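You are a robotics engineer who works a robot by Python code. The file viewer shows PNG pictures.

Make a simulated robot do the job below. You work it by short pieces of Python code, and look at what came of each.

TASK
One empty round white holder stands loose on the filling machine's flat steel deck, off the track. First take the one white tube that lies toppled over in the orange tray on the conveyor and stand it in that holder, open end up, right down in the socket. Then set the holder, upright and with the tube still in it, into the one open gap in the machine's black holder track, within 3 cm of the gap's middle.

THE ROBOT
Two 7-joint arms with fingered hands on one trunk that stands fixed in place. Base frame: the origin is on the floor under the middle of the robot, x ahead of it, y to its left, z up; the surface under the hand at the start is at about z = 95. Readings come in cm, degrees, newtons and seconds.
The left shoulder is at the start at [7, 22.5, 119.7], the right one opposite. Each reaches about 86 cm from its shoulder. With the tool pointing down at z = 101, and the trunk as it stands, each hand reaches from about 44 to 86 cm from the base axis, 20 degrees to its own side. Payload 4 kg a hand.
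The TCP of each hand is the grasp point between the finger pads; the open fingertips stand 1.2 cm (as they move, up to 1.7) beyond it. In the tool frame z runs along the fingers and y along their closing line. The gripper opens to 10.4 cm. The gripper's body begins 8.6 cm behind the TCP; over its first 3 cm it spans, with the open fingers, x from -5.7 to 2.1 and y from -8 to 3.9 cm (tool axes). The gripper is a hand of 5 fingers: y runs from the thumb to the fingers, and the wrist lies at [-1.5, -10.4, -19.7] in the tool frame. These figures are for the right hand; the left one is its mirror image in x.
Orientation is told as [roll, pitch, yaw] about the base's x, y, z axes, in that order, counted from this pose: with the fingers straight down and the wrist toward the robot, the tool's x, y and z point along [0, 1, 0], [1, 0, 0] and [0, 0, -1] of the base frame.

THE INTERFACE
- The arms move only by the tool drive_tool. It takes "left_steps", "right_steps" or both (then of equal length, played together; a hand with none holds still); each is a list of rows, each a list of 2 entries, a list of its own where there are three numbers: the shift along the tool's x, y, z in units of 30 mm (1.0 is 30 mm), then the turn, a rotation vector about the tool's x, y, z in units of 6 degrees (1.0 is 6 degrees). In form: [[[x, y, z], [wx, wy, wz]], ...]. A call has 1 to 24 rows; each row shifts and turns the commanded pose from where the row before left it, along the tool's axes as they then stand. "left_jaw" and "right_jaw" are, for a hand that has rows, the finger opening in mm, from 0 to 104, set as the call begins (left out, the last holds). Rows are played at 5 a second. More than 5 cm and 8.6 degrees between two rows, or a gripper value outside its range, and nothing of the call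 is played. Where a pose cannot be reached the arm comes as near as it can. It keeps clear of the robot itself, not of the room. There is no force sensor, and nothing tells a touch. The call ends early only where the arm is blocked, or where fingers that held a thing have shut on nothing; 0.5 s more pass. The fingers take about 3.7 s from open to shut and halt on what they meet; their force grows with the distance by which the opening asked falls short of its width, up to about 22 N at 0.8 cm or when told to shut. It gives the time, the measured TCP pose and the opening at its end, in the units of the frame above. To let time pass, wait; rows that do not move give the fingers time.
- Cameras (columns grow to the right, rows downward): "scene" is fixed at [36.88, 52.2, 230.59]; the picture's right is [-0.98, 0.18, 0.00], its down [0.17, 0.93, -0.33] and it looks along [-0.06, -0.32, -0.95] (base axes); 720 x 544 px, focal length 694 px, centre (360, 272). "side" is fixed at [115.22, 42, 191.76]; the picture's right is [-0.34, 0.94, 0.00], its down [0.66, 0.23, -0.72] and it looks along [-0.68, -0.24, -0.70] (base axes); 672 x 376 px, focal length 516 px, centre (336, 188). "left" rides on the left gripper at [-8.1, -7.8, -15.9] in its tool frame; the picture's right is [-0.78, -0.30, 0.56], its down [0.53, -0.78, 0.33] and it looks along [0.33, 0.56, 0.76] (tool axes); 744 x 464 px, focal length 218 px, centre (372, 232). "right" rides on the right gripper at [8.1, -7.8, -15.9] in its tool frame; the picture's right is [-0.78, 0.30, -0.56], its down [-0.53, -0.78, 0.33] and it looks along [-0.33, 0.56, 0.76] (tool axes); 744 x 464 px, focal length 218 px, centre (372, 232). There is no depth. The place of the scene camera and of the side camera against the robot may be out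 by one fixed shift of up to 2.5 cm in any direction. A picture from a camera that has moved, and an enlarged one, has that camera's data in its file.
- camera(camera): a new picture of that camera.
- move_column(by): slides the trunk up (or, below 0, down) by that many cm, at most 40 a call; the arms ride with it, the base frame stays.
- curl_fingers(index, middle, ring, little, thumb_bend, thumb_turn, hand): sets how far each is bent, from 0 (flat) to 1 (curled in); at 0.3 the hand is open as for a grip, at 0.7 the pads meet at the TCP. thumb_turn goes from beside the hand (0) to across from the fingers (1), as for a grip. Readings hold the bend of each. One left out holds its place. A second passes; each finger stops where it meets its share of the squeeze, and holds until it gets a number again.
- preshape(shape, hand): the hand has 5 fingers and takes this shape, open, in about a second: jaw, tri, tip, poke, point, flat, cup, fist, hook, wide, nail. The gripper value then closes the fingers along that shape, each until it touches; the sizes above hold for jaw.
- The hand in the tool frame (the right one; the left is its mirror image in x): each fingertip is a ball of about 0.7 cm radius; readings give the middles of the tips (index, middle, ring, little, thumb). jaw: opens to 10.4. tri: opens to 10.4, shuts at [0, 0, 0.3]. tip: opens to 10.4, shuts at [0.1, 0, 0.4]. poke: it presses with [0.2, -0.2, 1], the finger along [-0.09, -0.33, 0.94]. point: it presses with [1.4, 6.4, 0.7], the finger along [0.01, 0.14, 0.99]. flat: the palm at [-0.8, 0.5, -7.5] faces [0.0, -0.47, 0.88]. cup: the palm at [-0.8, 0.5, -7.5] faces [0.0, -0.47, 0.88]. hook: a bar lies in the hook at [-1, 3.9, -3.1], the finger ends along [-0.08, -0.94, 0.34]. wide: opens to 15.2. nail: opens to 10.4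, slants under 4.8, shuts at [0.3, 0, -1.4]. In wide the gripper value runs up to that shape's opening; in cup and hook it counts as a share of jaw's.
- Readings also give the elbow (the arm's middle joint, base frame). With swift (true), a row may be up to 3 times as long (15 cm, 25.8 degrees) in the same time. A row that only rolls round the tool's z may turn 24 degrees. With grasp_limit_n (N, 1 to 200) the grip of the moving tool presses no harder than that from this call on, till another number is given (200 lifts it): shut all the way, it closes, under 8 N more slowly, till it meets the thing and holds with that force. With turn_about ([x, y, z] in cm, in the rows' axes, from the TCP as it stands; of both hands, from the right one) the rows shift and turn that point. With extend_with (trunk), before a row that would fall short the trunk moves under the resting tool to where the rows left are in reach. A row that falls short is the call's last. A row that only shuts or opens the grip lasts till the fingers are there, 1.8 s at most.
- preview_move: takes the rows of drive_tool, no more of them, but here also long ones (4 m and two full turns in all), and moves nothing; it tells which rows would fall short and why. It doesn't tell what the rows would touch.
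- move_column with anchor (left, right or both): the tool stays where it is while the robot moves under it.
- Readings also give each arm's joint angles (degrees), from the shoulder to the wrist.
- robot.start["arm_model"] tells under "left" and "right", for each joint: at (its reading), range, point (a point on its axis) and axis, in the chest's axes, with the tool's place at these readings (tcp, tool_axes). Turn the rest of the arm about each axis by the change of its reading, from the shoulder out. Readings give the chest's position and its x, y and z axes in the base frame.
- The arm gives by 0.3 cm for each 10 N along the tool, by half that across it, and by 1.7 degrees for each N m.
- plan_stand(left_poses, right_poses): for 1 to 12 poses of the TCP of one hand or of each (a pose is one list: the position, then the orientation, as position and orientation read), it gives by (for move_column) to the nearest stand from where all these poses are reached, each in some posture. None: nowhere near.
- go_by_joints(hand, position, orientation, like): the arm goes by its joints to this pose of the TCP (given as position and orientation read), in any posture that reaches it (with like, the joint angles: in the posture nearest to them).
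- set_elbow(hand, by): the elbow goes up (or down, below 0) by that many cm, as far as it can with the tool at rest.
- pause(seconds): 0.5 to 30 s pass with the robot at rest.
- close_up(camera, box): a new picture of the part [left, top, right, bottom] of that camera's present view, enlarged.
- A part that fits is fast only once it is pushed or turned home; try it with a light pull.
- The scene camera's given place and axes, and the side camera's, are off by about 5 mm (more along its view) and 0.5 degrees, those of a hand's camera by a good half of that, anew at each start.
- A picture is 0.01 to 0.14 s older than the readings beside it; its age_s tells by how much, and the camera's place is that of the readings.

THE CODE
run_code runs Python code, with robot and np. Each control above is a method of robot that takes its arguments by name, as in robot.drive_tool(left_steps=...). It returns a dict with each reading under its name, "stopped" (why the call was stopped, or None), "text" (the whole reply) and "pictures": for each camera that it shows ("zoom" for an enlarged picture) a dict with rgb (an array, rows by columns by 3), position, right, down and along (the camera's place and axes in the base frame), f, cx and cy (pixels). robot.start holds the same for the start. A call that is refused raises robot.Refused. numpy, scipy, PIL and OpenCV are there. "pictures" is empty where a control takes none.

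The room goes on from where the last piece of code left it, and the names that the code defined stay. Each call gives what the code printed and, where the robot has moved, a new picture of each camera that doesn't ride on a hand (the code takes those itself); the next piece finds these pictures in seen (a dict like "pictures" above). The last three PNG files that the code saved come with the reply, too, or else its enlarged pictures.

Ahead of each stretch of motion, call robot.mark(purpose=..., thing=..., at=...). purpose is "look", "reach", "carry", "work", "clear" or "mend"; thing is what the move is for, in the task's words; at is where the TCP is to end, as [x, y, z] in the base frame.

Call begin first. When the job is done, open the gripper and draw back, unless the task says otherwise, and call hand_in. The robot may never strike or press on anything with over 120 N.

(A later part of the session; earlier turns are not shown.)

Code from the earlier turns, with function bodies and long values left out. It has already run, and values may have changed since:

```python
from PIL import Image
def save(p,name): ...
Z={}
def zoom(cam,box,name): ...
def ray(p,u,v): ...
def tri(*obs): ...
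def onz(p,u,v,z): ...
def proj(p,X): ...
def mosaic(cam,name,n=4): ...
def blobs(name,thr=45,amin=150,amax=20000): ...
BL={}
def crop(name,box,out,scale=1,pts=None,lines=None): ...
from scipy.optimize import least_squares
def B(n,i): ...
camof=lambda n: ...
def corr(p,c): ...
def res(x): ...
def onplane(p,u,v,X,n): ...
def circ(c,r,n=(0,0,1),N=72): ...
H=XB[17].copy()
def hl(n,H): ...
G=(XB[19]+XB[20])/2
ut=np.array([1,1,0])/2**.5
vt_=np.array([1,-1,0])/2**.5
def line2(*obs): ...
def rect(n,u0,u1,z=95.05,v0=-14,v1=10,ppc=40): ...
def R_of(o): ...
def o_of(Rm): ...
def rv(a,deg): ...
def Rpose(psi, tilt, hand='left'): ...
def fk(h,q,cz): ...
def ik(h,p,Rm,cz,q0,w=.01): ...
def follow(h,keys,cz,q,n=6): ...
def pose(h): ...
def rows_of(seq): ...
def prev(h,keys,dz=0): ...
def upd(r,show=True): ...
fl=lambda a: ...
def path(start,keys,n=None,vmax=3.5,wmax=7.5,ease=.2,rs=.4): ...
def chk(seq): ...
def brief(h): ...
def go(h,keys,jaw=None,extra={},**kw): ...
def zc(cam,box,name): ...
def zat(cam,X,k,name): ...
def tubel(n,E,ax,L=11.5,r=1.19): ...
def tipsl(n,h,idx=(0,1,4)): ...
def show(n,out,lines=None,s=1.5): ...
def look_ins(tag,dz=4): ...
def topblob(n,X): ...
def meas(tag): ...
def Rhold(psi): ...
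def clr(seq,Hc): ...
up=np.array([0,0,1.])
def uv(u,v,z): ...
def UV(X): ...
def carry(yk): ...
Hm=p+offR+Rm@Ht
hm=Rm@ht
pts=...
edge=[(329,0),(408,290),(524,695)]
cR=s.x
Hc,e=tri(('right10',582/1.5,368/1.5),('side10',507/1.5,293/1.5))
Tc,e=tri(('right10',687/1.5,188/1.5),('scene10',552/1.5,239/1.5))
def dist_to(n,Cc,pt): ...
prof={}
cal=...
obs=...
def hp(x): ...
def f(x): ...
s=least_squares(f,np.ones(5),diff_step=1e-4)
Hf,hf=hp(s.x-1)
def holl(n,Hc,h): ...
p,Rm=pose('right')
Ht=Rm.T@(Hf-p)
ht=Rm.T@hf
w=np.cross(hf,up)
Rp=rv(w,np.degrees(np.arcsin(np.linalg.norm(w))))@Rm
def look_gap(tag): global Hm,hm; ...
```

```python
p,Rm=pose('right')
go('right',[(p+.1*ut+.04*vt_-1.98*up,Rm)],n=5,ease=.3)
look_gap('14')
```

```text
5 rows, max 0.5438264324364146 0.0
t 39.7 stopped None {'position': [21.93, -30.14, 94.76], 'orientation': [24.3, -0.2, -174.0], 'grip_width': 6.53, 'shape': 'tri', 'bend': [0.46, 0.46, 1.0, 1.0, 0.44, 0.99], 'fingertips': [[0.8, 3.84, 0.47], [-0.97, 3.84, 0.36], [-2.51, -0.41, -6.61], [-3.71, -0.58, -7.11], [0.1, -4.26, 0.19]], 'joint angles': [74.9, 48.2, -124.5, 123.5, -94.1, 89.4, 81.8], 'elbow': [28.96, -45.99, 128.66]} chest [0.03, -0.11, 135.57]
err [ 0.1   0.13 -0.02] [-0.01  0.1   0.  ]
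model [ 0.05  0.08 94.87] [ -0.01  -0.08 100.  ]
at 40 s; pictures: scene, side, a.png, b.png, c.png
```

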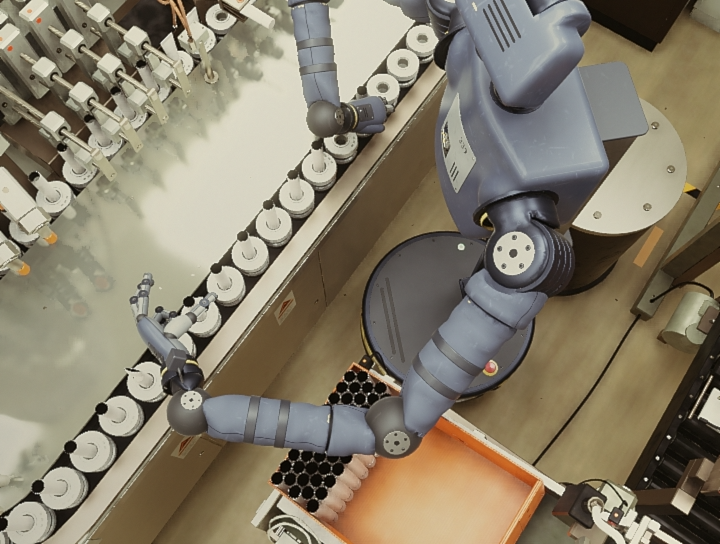

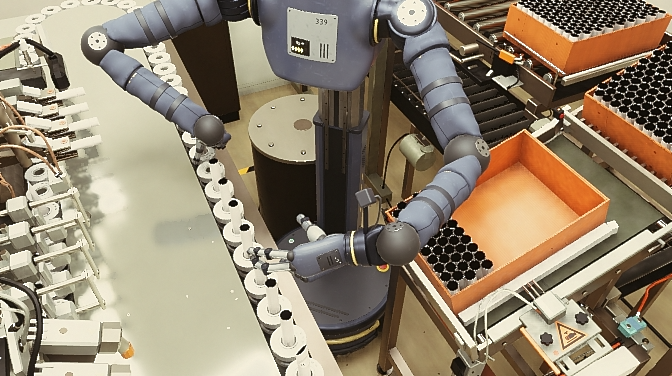

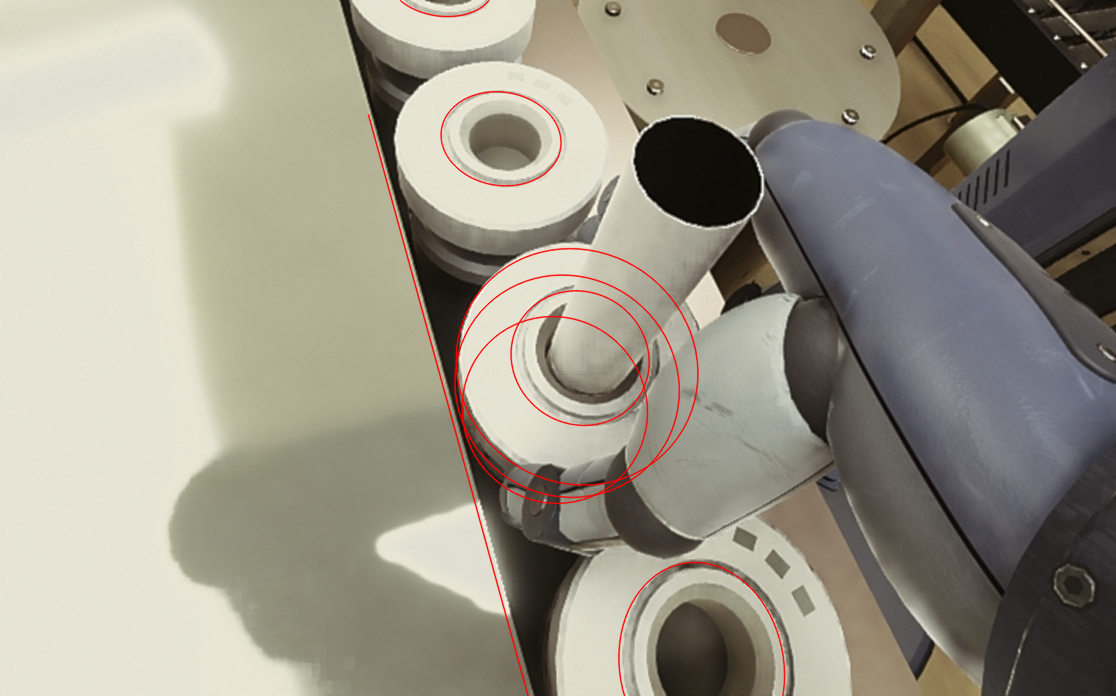

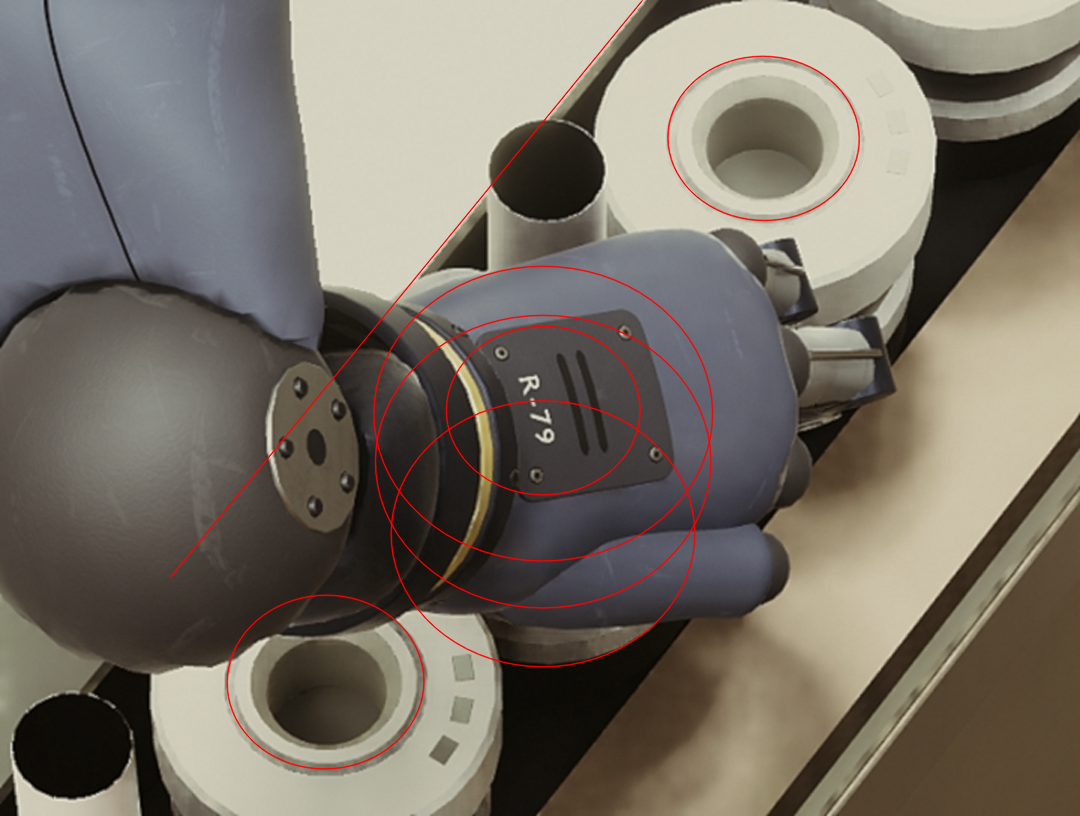

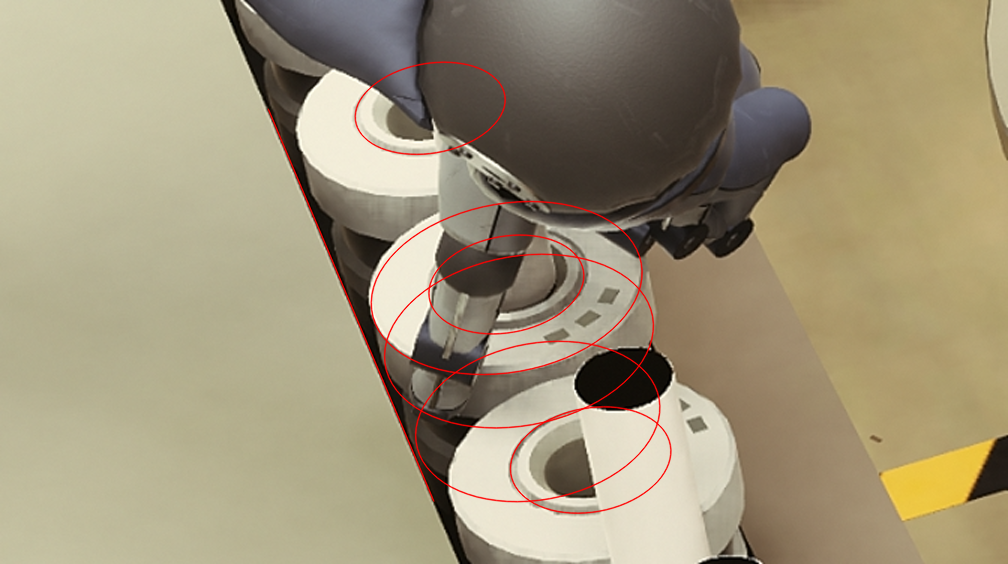

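```python
p,Rm=pose('right');Pend=p+[3,6,17]
keys=[(p+[0,.3,2.2],Rm),(p+[0,3.5,9.5],Rm),(Pend,Rm)]
seq=path((p,Rm),keys,n=12,ease=.3);print(clr(seq,G));t=robot.preview_move(right_steps=rows_of(seq))['text'];print(t);assert 'every row' in t
robot.mark(purpose='clear',thing='round white holder with the tube',at=fl(Pend))
upd(robot.drive_tool(right_steps=[[[0,0,0],[0,0,0]]],right_jaw=78),False);brief('right')
look_gap('15')
```

```text
[0.99 1.03 1.15 1.85 3.51 3.83 4.12 4.49 5.16 6.14 7.1  7.77 8.06]
every row is in reach
right fingertips at the last pose, as now bent (base frame): [[21.1, -25.6, 111.8], [20.9, -24.0, 111.1], [24.7, -19.3, 116.8], [24.7, -18.0, 116.8], [29.1, -24.1, 111.6]]
t 41.0 stopped None {'position': [21.76, -30.23, 94.86], 'orientation': [24.3, -0.1, -174.0], 'grip_width': 7.74, 'shape': 'tri', 'bend': [0.4, 0.4, 0.97, 0.99, 0.41, 0.99], 'fingertips': [[0.85, 4.61, 0.42], [-0.9, 4.58, 0.31], [-2.51, -0.59, -5.76], [-3.8, -0.83, -6.54], [-0.08, -4.66, 0.31]], 'joint angles': [74.9, 48.3, -124.5, 123.7, -94.2, 89.4, 81.9], 'elbow': [28.96, -45.99, 128.66]} chest [0.03, -0.1, 135.57]
model [-0.13  0.02 94.97] [ -0.19  -0.1  100.  ]
at 41 s; pictures: scene, side, a.png, b.png, c.png
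```

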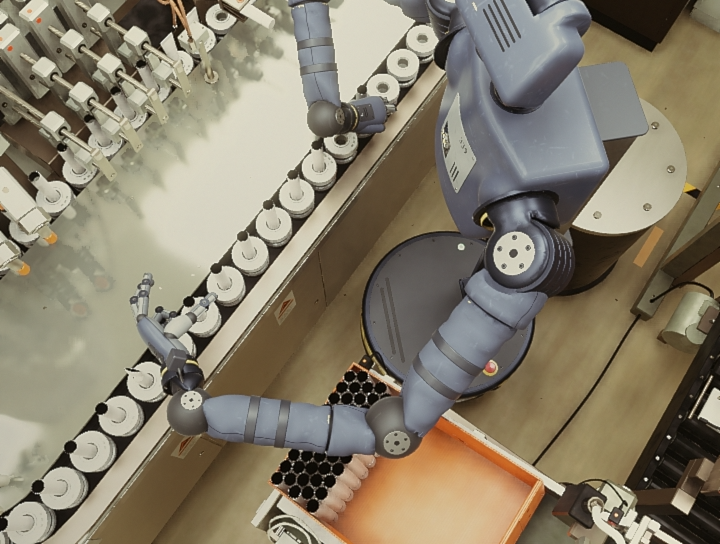

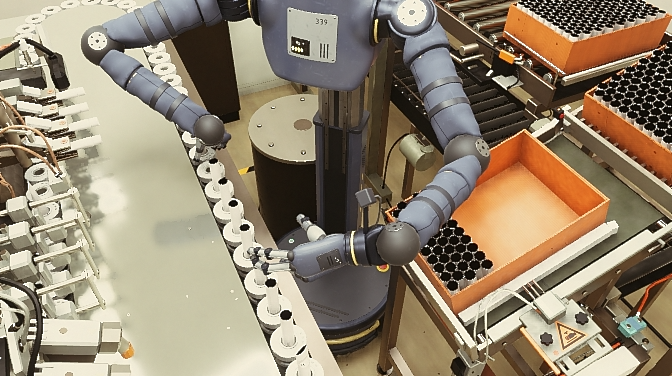

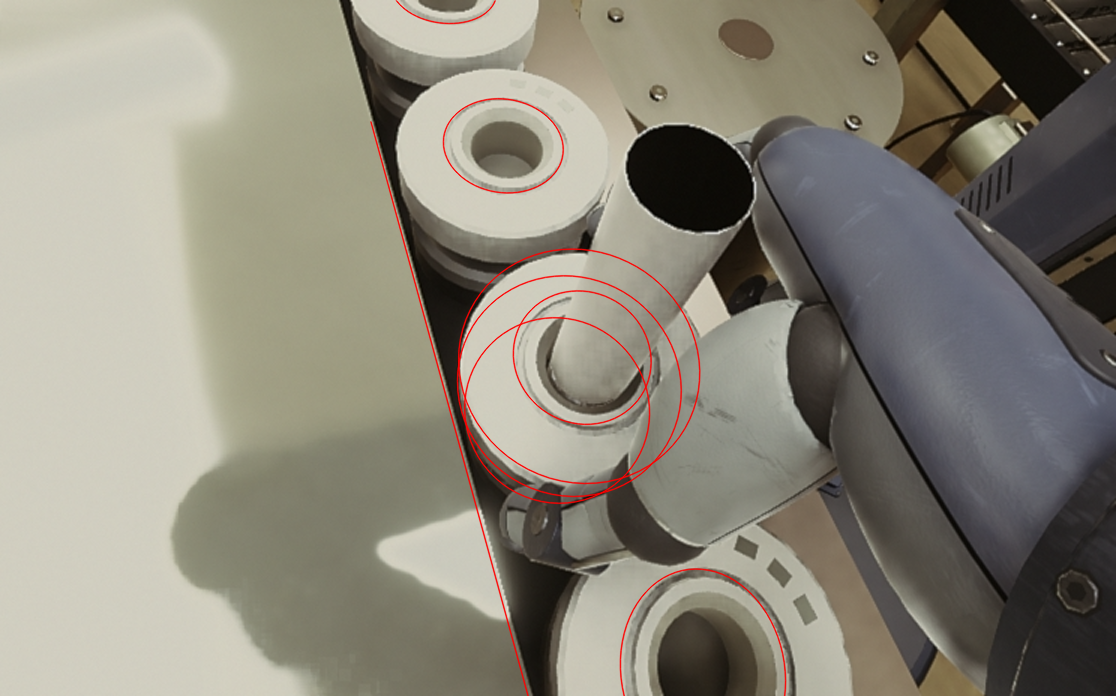

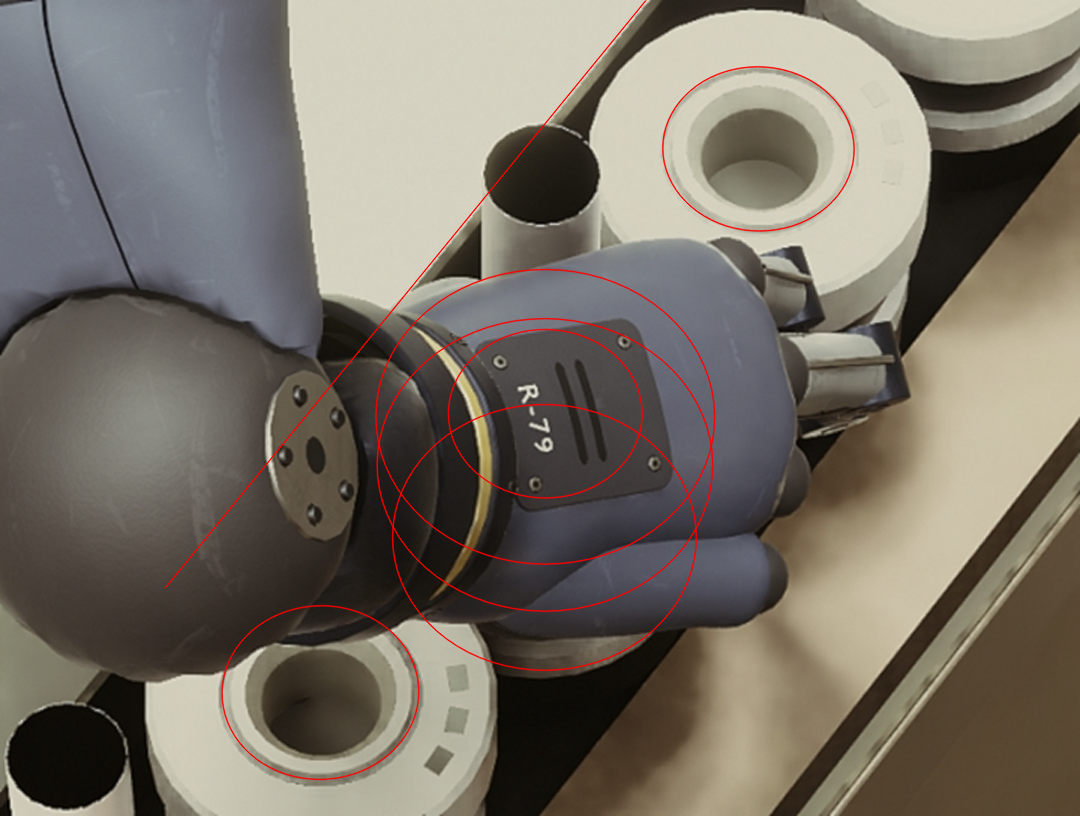

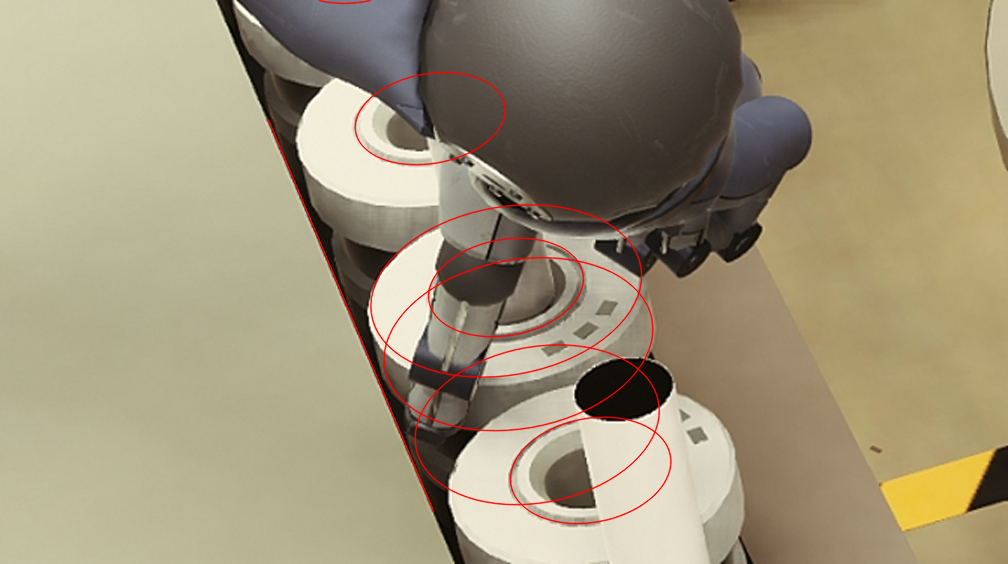

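```python
upd(robot.drive_tool(right_steps=rows_of(seq)),False);brief('right')
for cam,k,o in(('right',2.5,'a.png'),('scene',5,'b.png'),('side',5,'c.png')):
    n=cam+'16';zat(cam,G+[0,0,3],k,n)
    if cam=='right': Z[n]=corr(Z[n],cR)
    show(n,o,[proj(n,circ(uv(u,0,95.02),2.07)) for u in(-8.14,0,8.14,-16.28)]+tubel(n,G+9.24*up,up,9.24))
try:
    X,e=tri(*[topblob(n,G+9.24*up) for n in('right16','side16')]);print(UV(X),e)
except Exception as ex: print(ex)
```

```text
t 43.8 stopped None {'position': [24.9, -24.33, 111.73], 'orientation': [24.2, -0.1, -174.0], 'grip_width': 7.72, 'shape': 'tri', 'bend': [0.4, 0.4, 0.95, 0.96, 0.41, 0.99], 'fingertips': [[0.85, 4.61, 0.42], [-0.9, 4.58, 0.31], [-2.5, -0.71, -5.5], [-3.6, -0.8, -6.19], [-0.08, -4.66, 0.31]], 'joint angles': [93.6, 43.7, -108.2, 132.8, -63.8, 102.3, 91.6], 'elbow': [32.12, -43.97, 136.75]} chest [0.03, -0.09, 135.59]
[-9.56 -3.52 82.21] [0.35, 0.35]
at 44 s; pictures: scene, side, a.png, b.png, c.png
```

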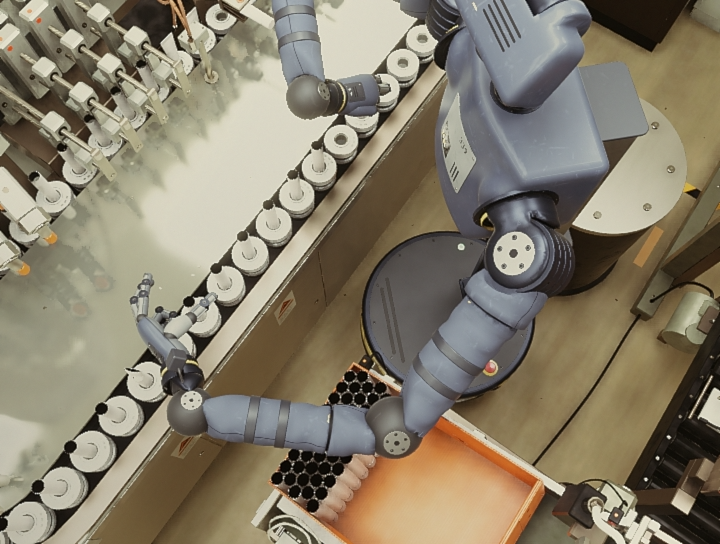

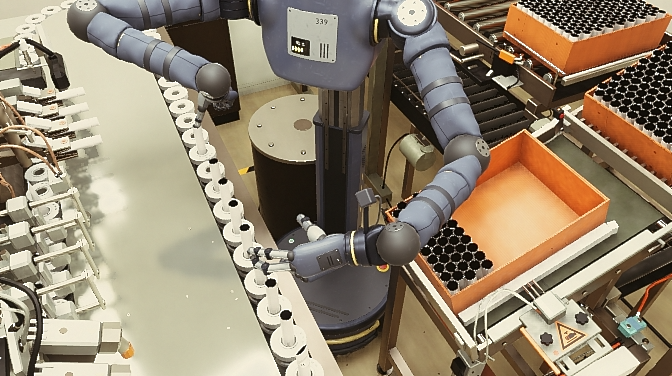

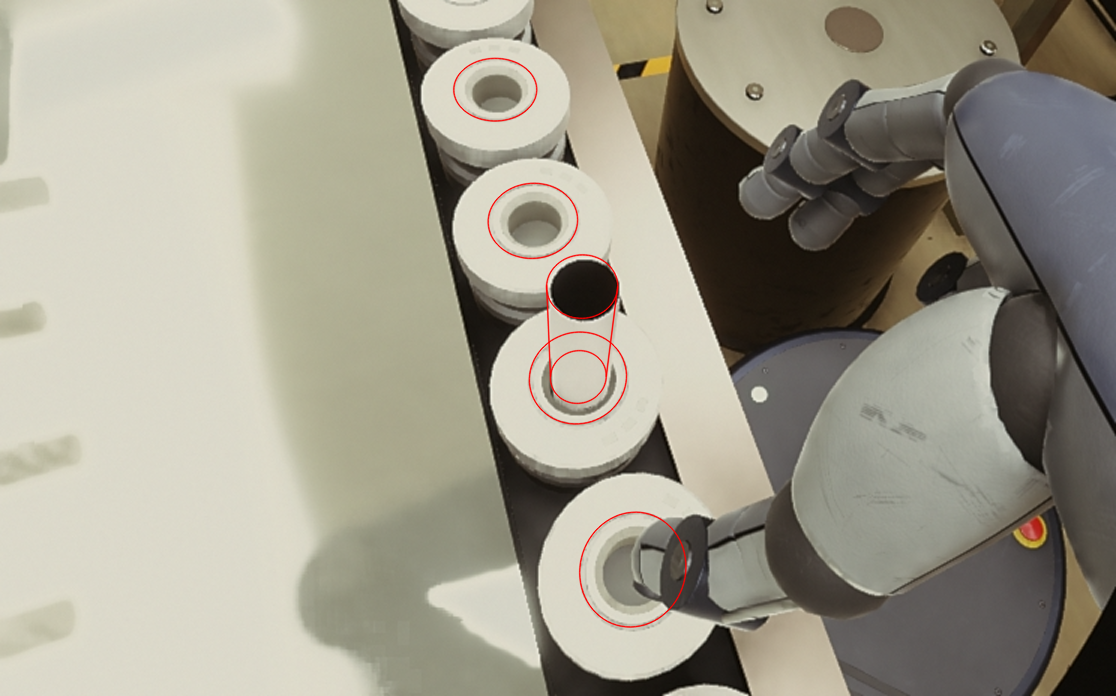

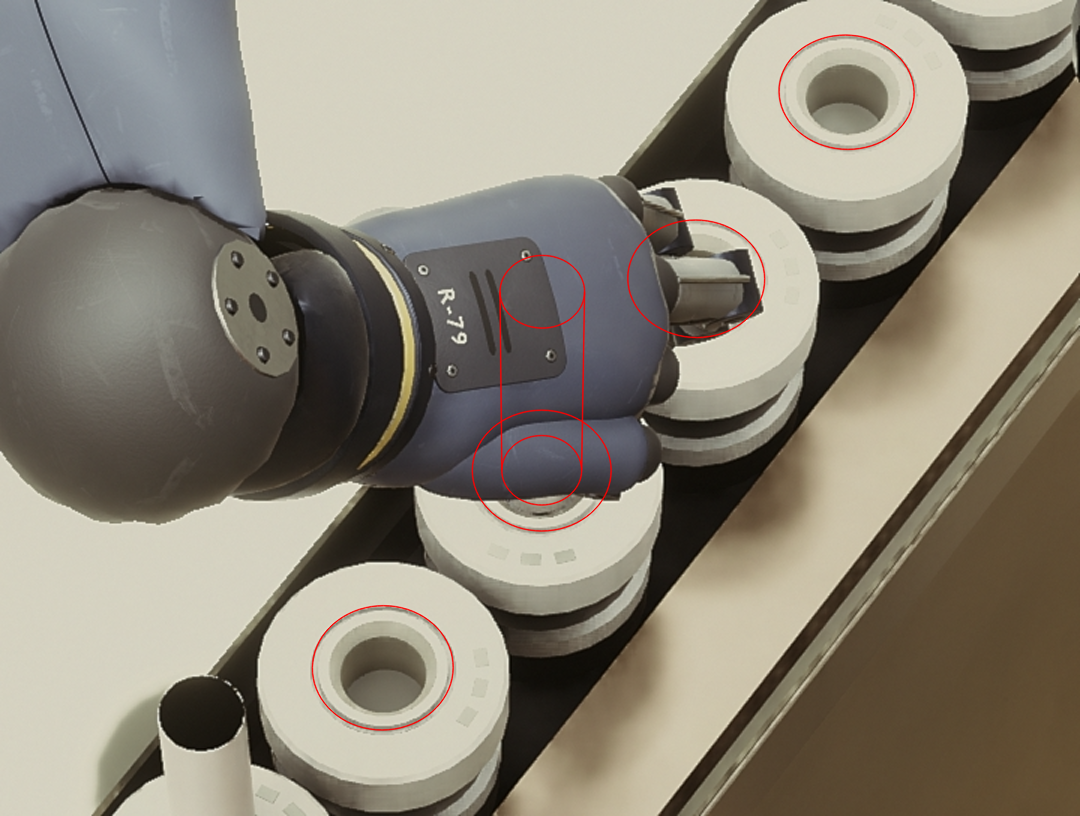

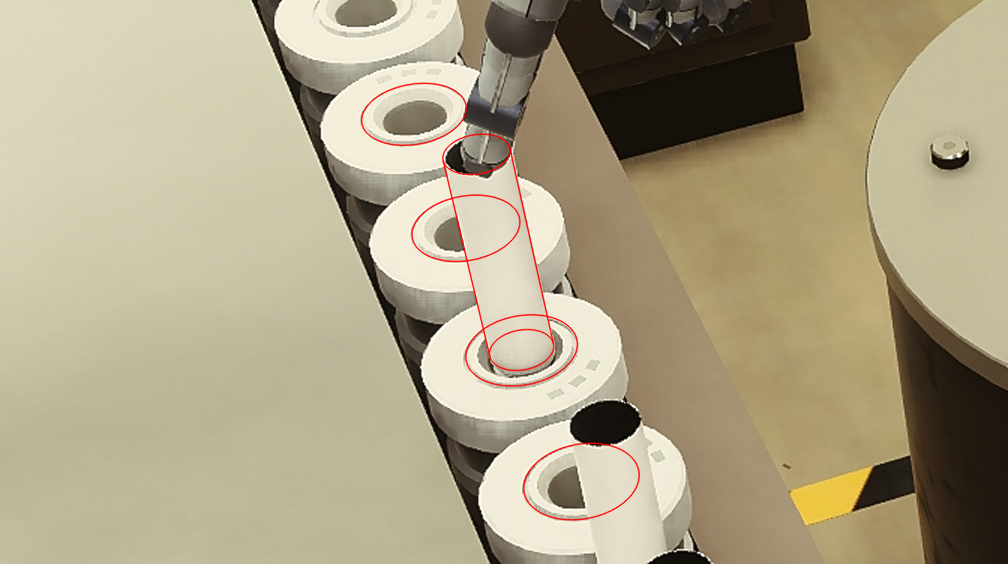

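```python
print('tube top',UV(tri(('right16',584/1.5,289/1.5),('side16',477/1.5,154/1.5))[0]))
print('holder top',UV(tri(('right16',579/1.5,380/1.5),('side16',522/1.5,351/1.5))[0]))
old=Z['D'];q=mosaic('side','D2');b2=np.array(blobs('D2',45));b1=np.array(BL['D'])
d=np.linalg.norm(b1[:,None,:2]-b2[None,:,:2],axis=2).min(1);print(len(b1),(d<2).sum(),b1[d>=2,:2]/4)
crop('D2',[1480,480,2560,1340],'a.png',.9)
zc('scene',[260,340,570,544],'sf');show('sf','b.png',None,1.2)
```

```text
tube top [  0.18   0.01 104.4 ]
holder top [ 0.17  0.03 95.11]
D2 2066.1 1344.0 752.0
129 102 [[257.11 254.04]
 [420.23 243.4 ]
 [431.41 242.41]
 [414.25 235.66]
 [425.26 234.65]
 [436.38 233.61]
 [408.48 228.1 ]
 [419.25 227.1 ]
 [430.23 226.03]
 [441.29 224.96]
 [402.82 220.79]
 [413.45 219.74]
 [424.23 218.65]
 [435.11 217.54]
 [446.07 216.46]
 [397.32 213.64]
 [407.8  212.57]
 [418.4  211.46]
 [429.11 210.37]
 [439.9  209.22]
 [412.68 204.46]
 [423.19 203.34]
 [433.85 202.17]
 [417.49 196.5 ]
 [427.98 195.32]
 [571.03  28.09]
 [570.06  17.84]]
at 44 s; pictures: a.png, b.png
```

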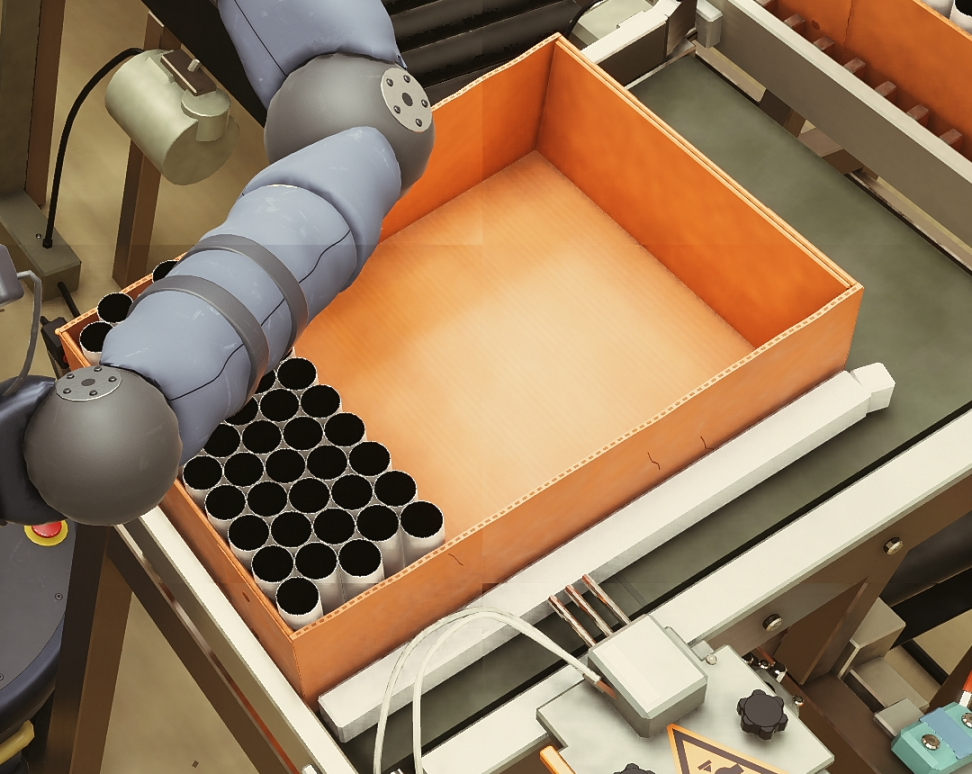

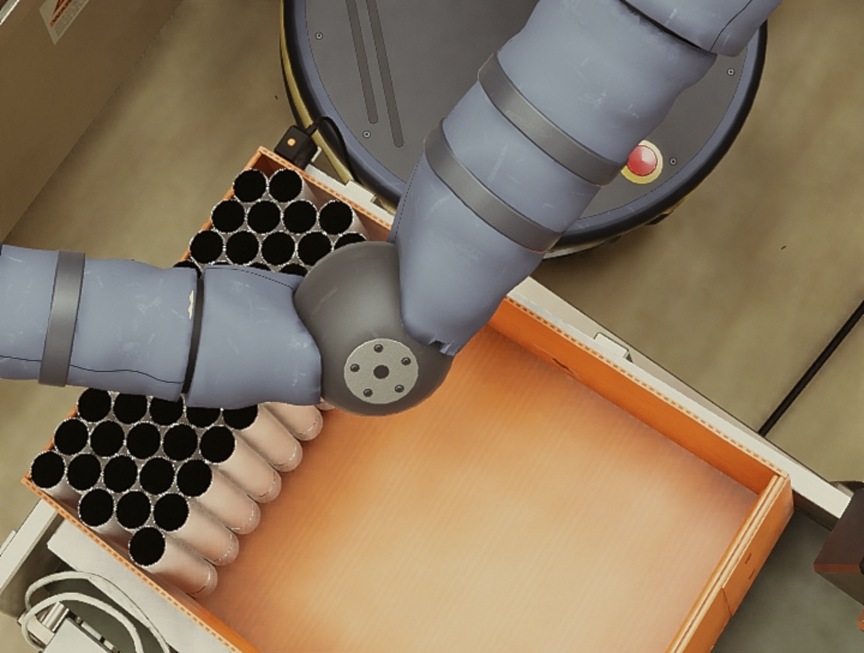

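Request:
hand_in()

```text
Handed in.
```

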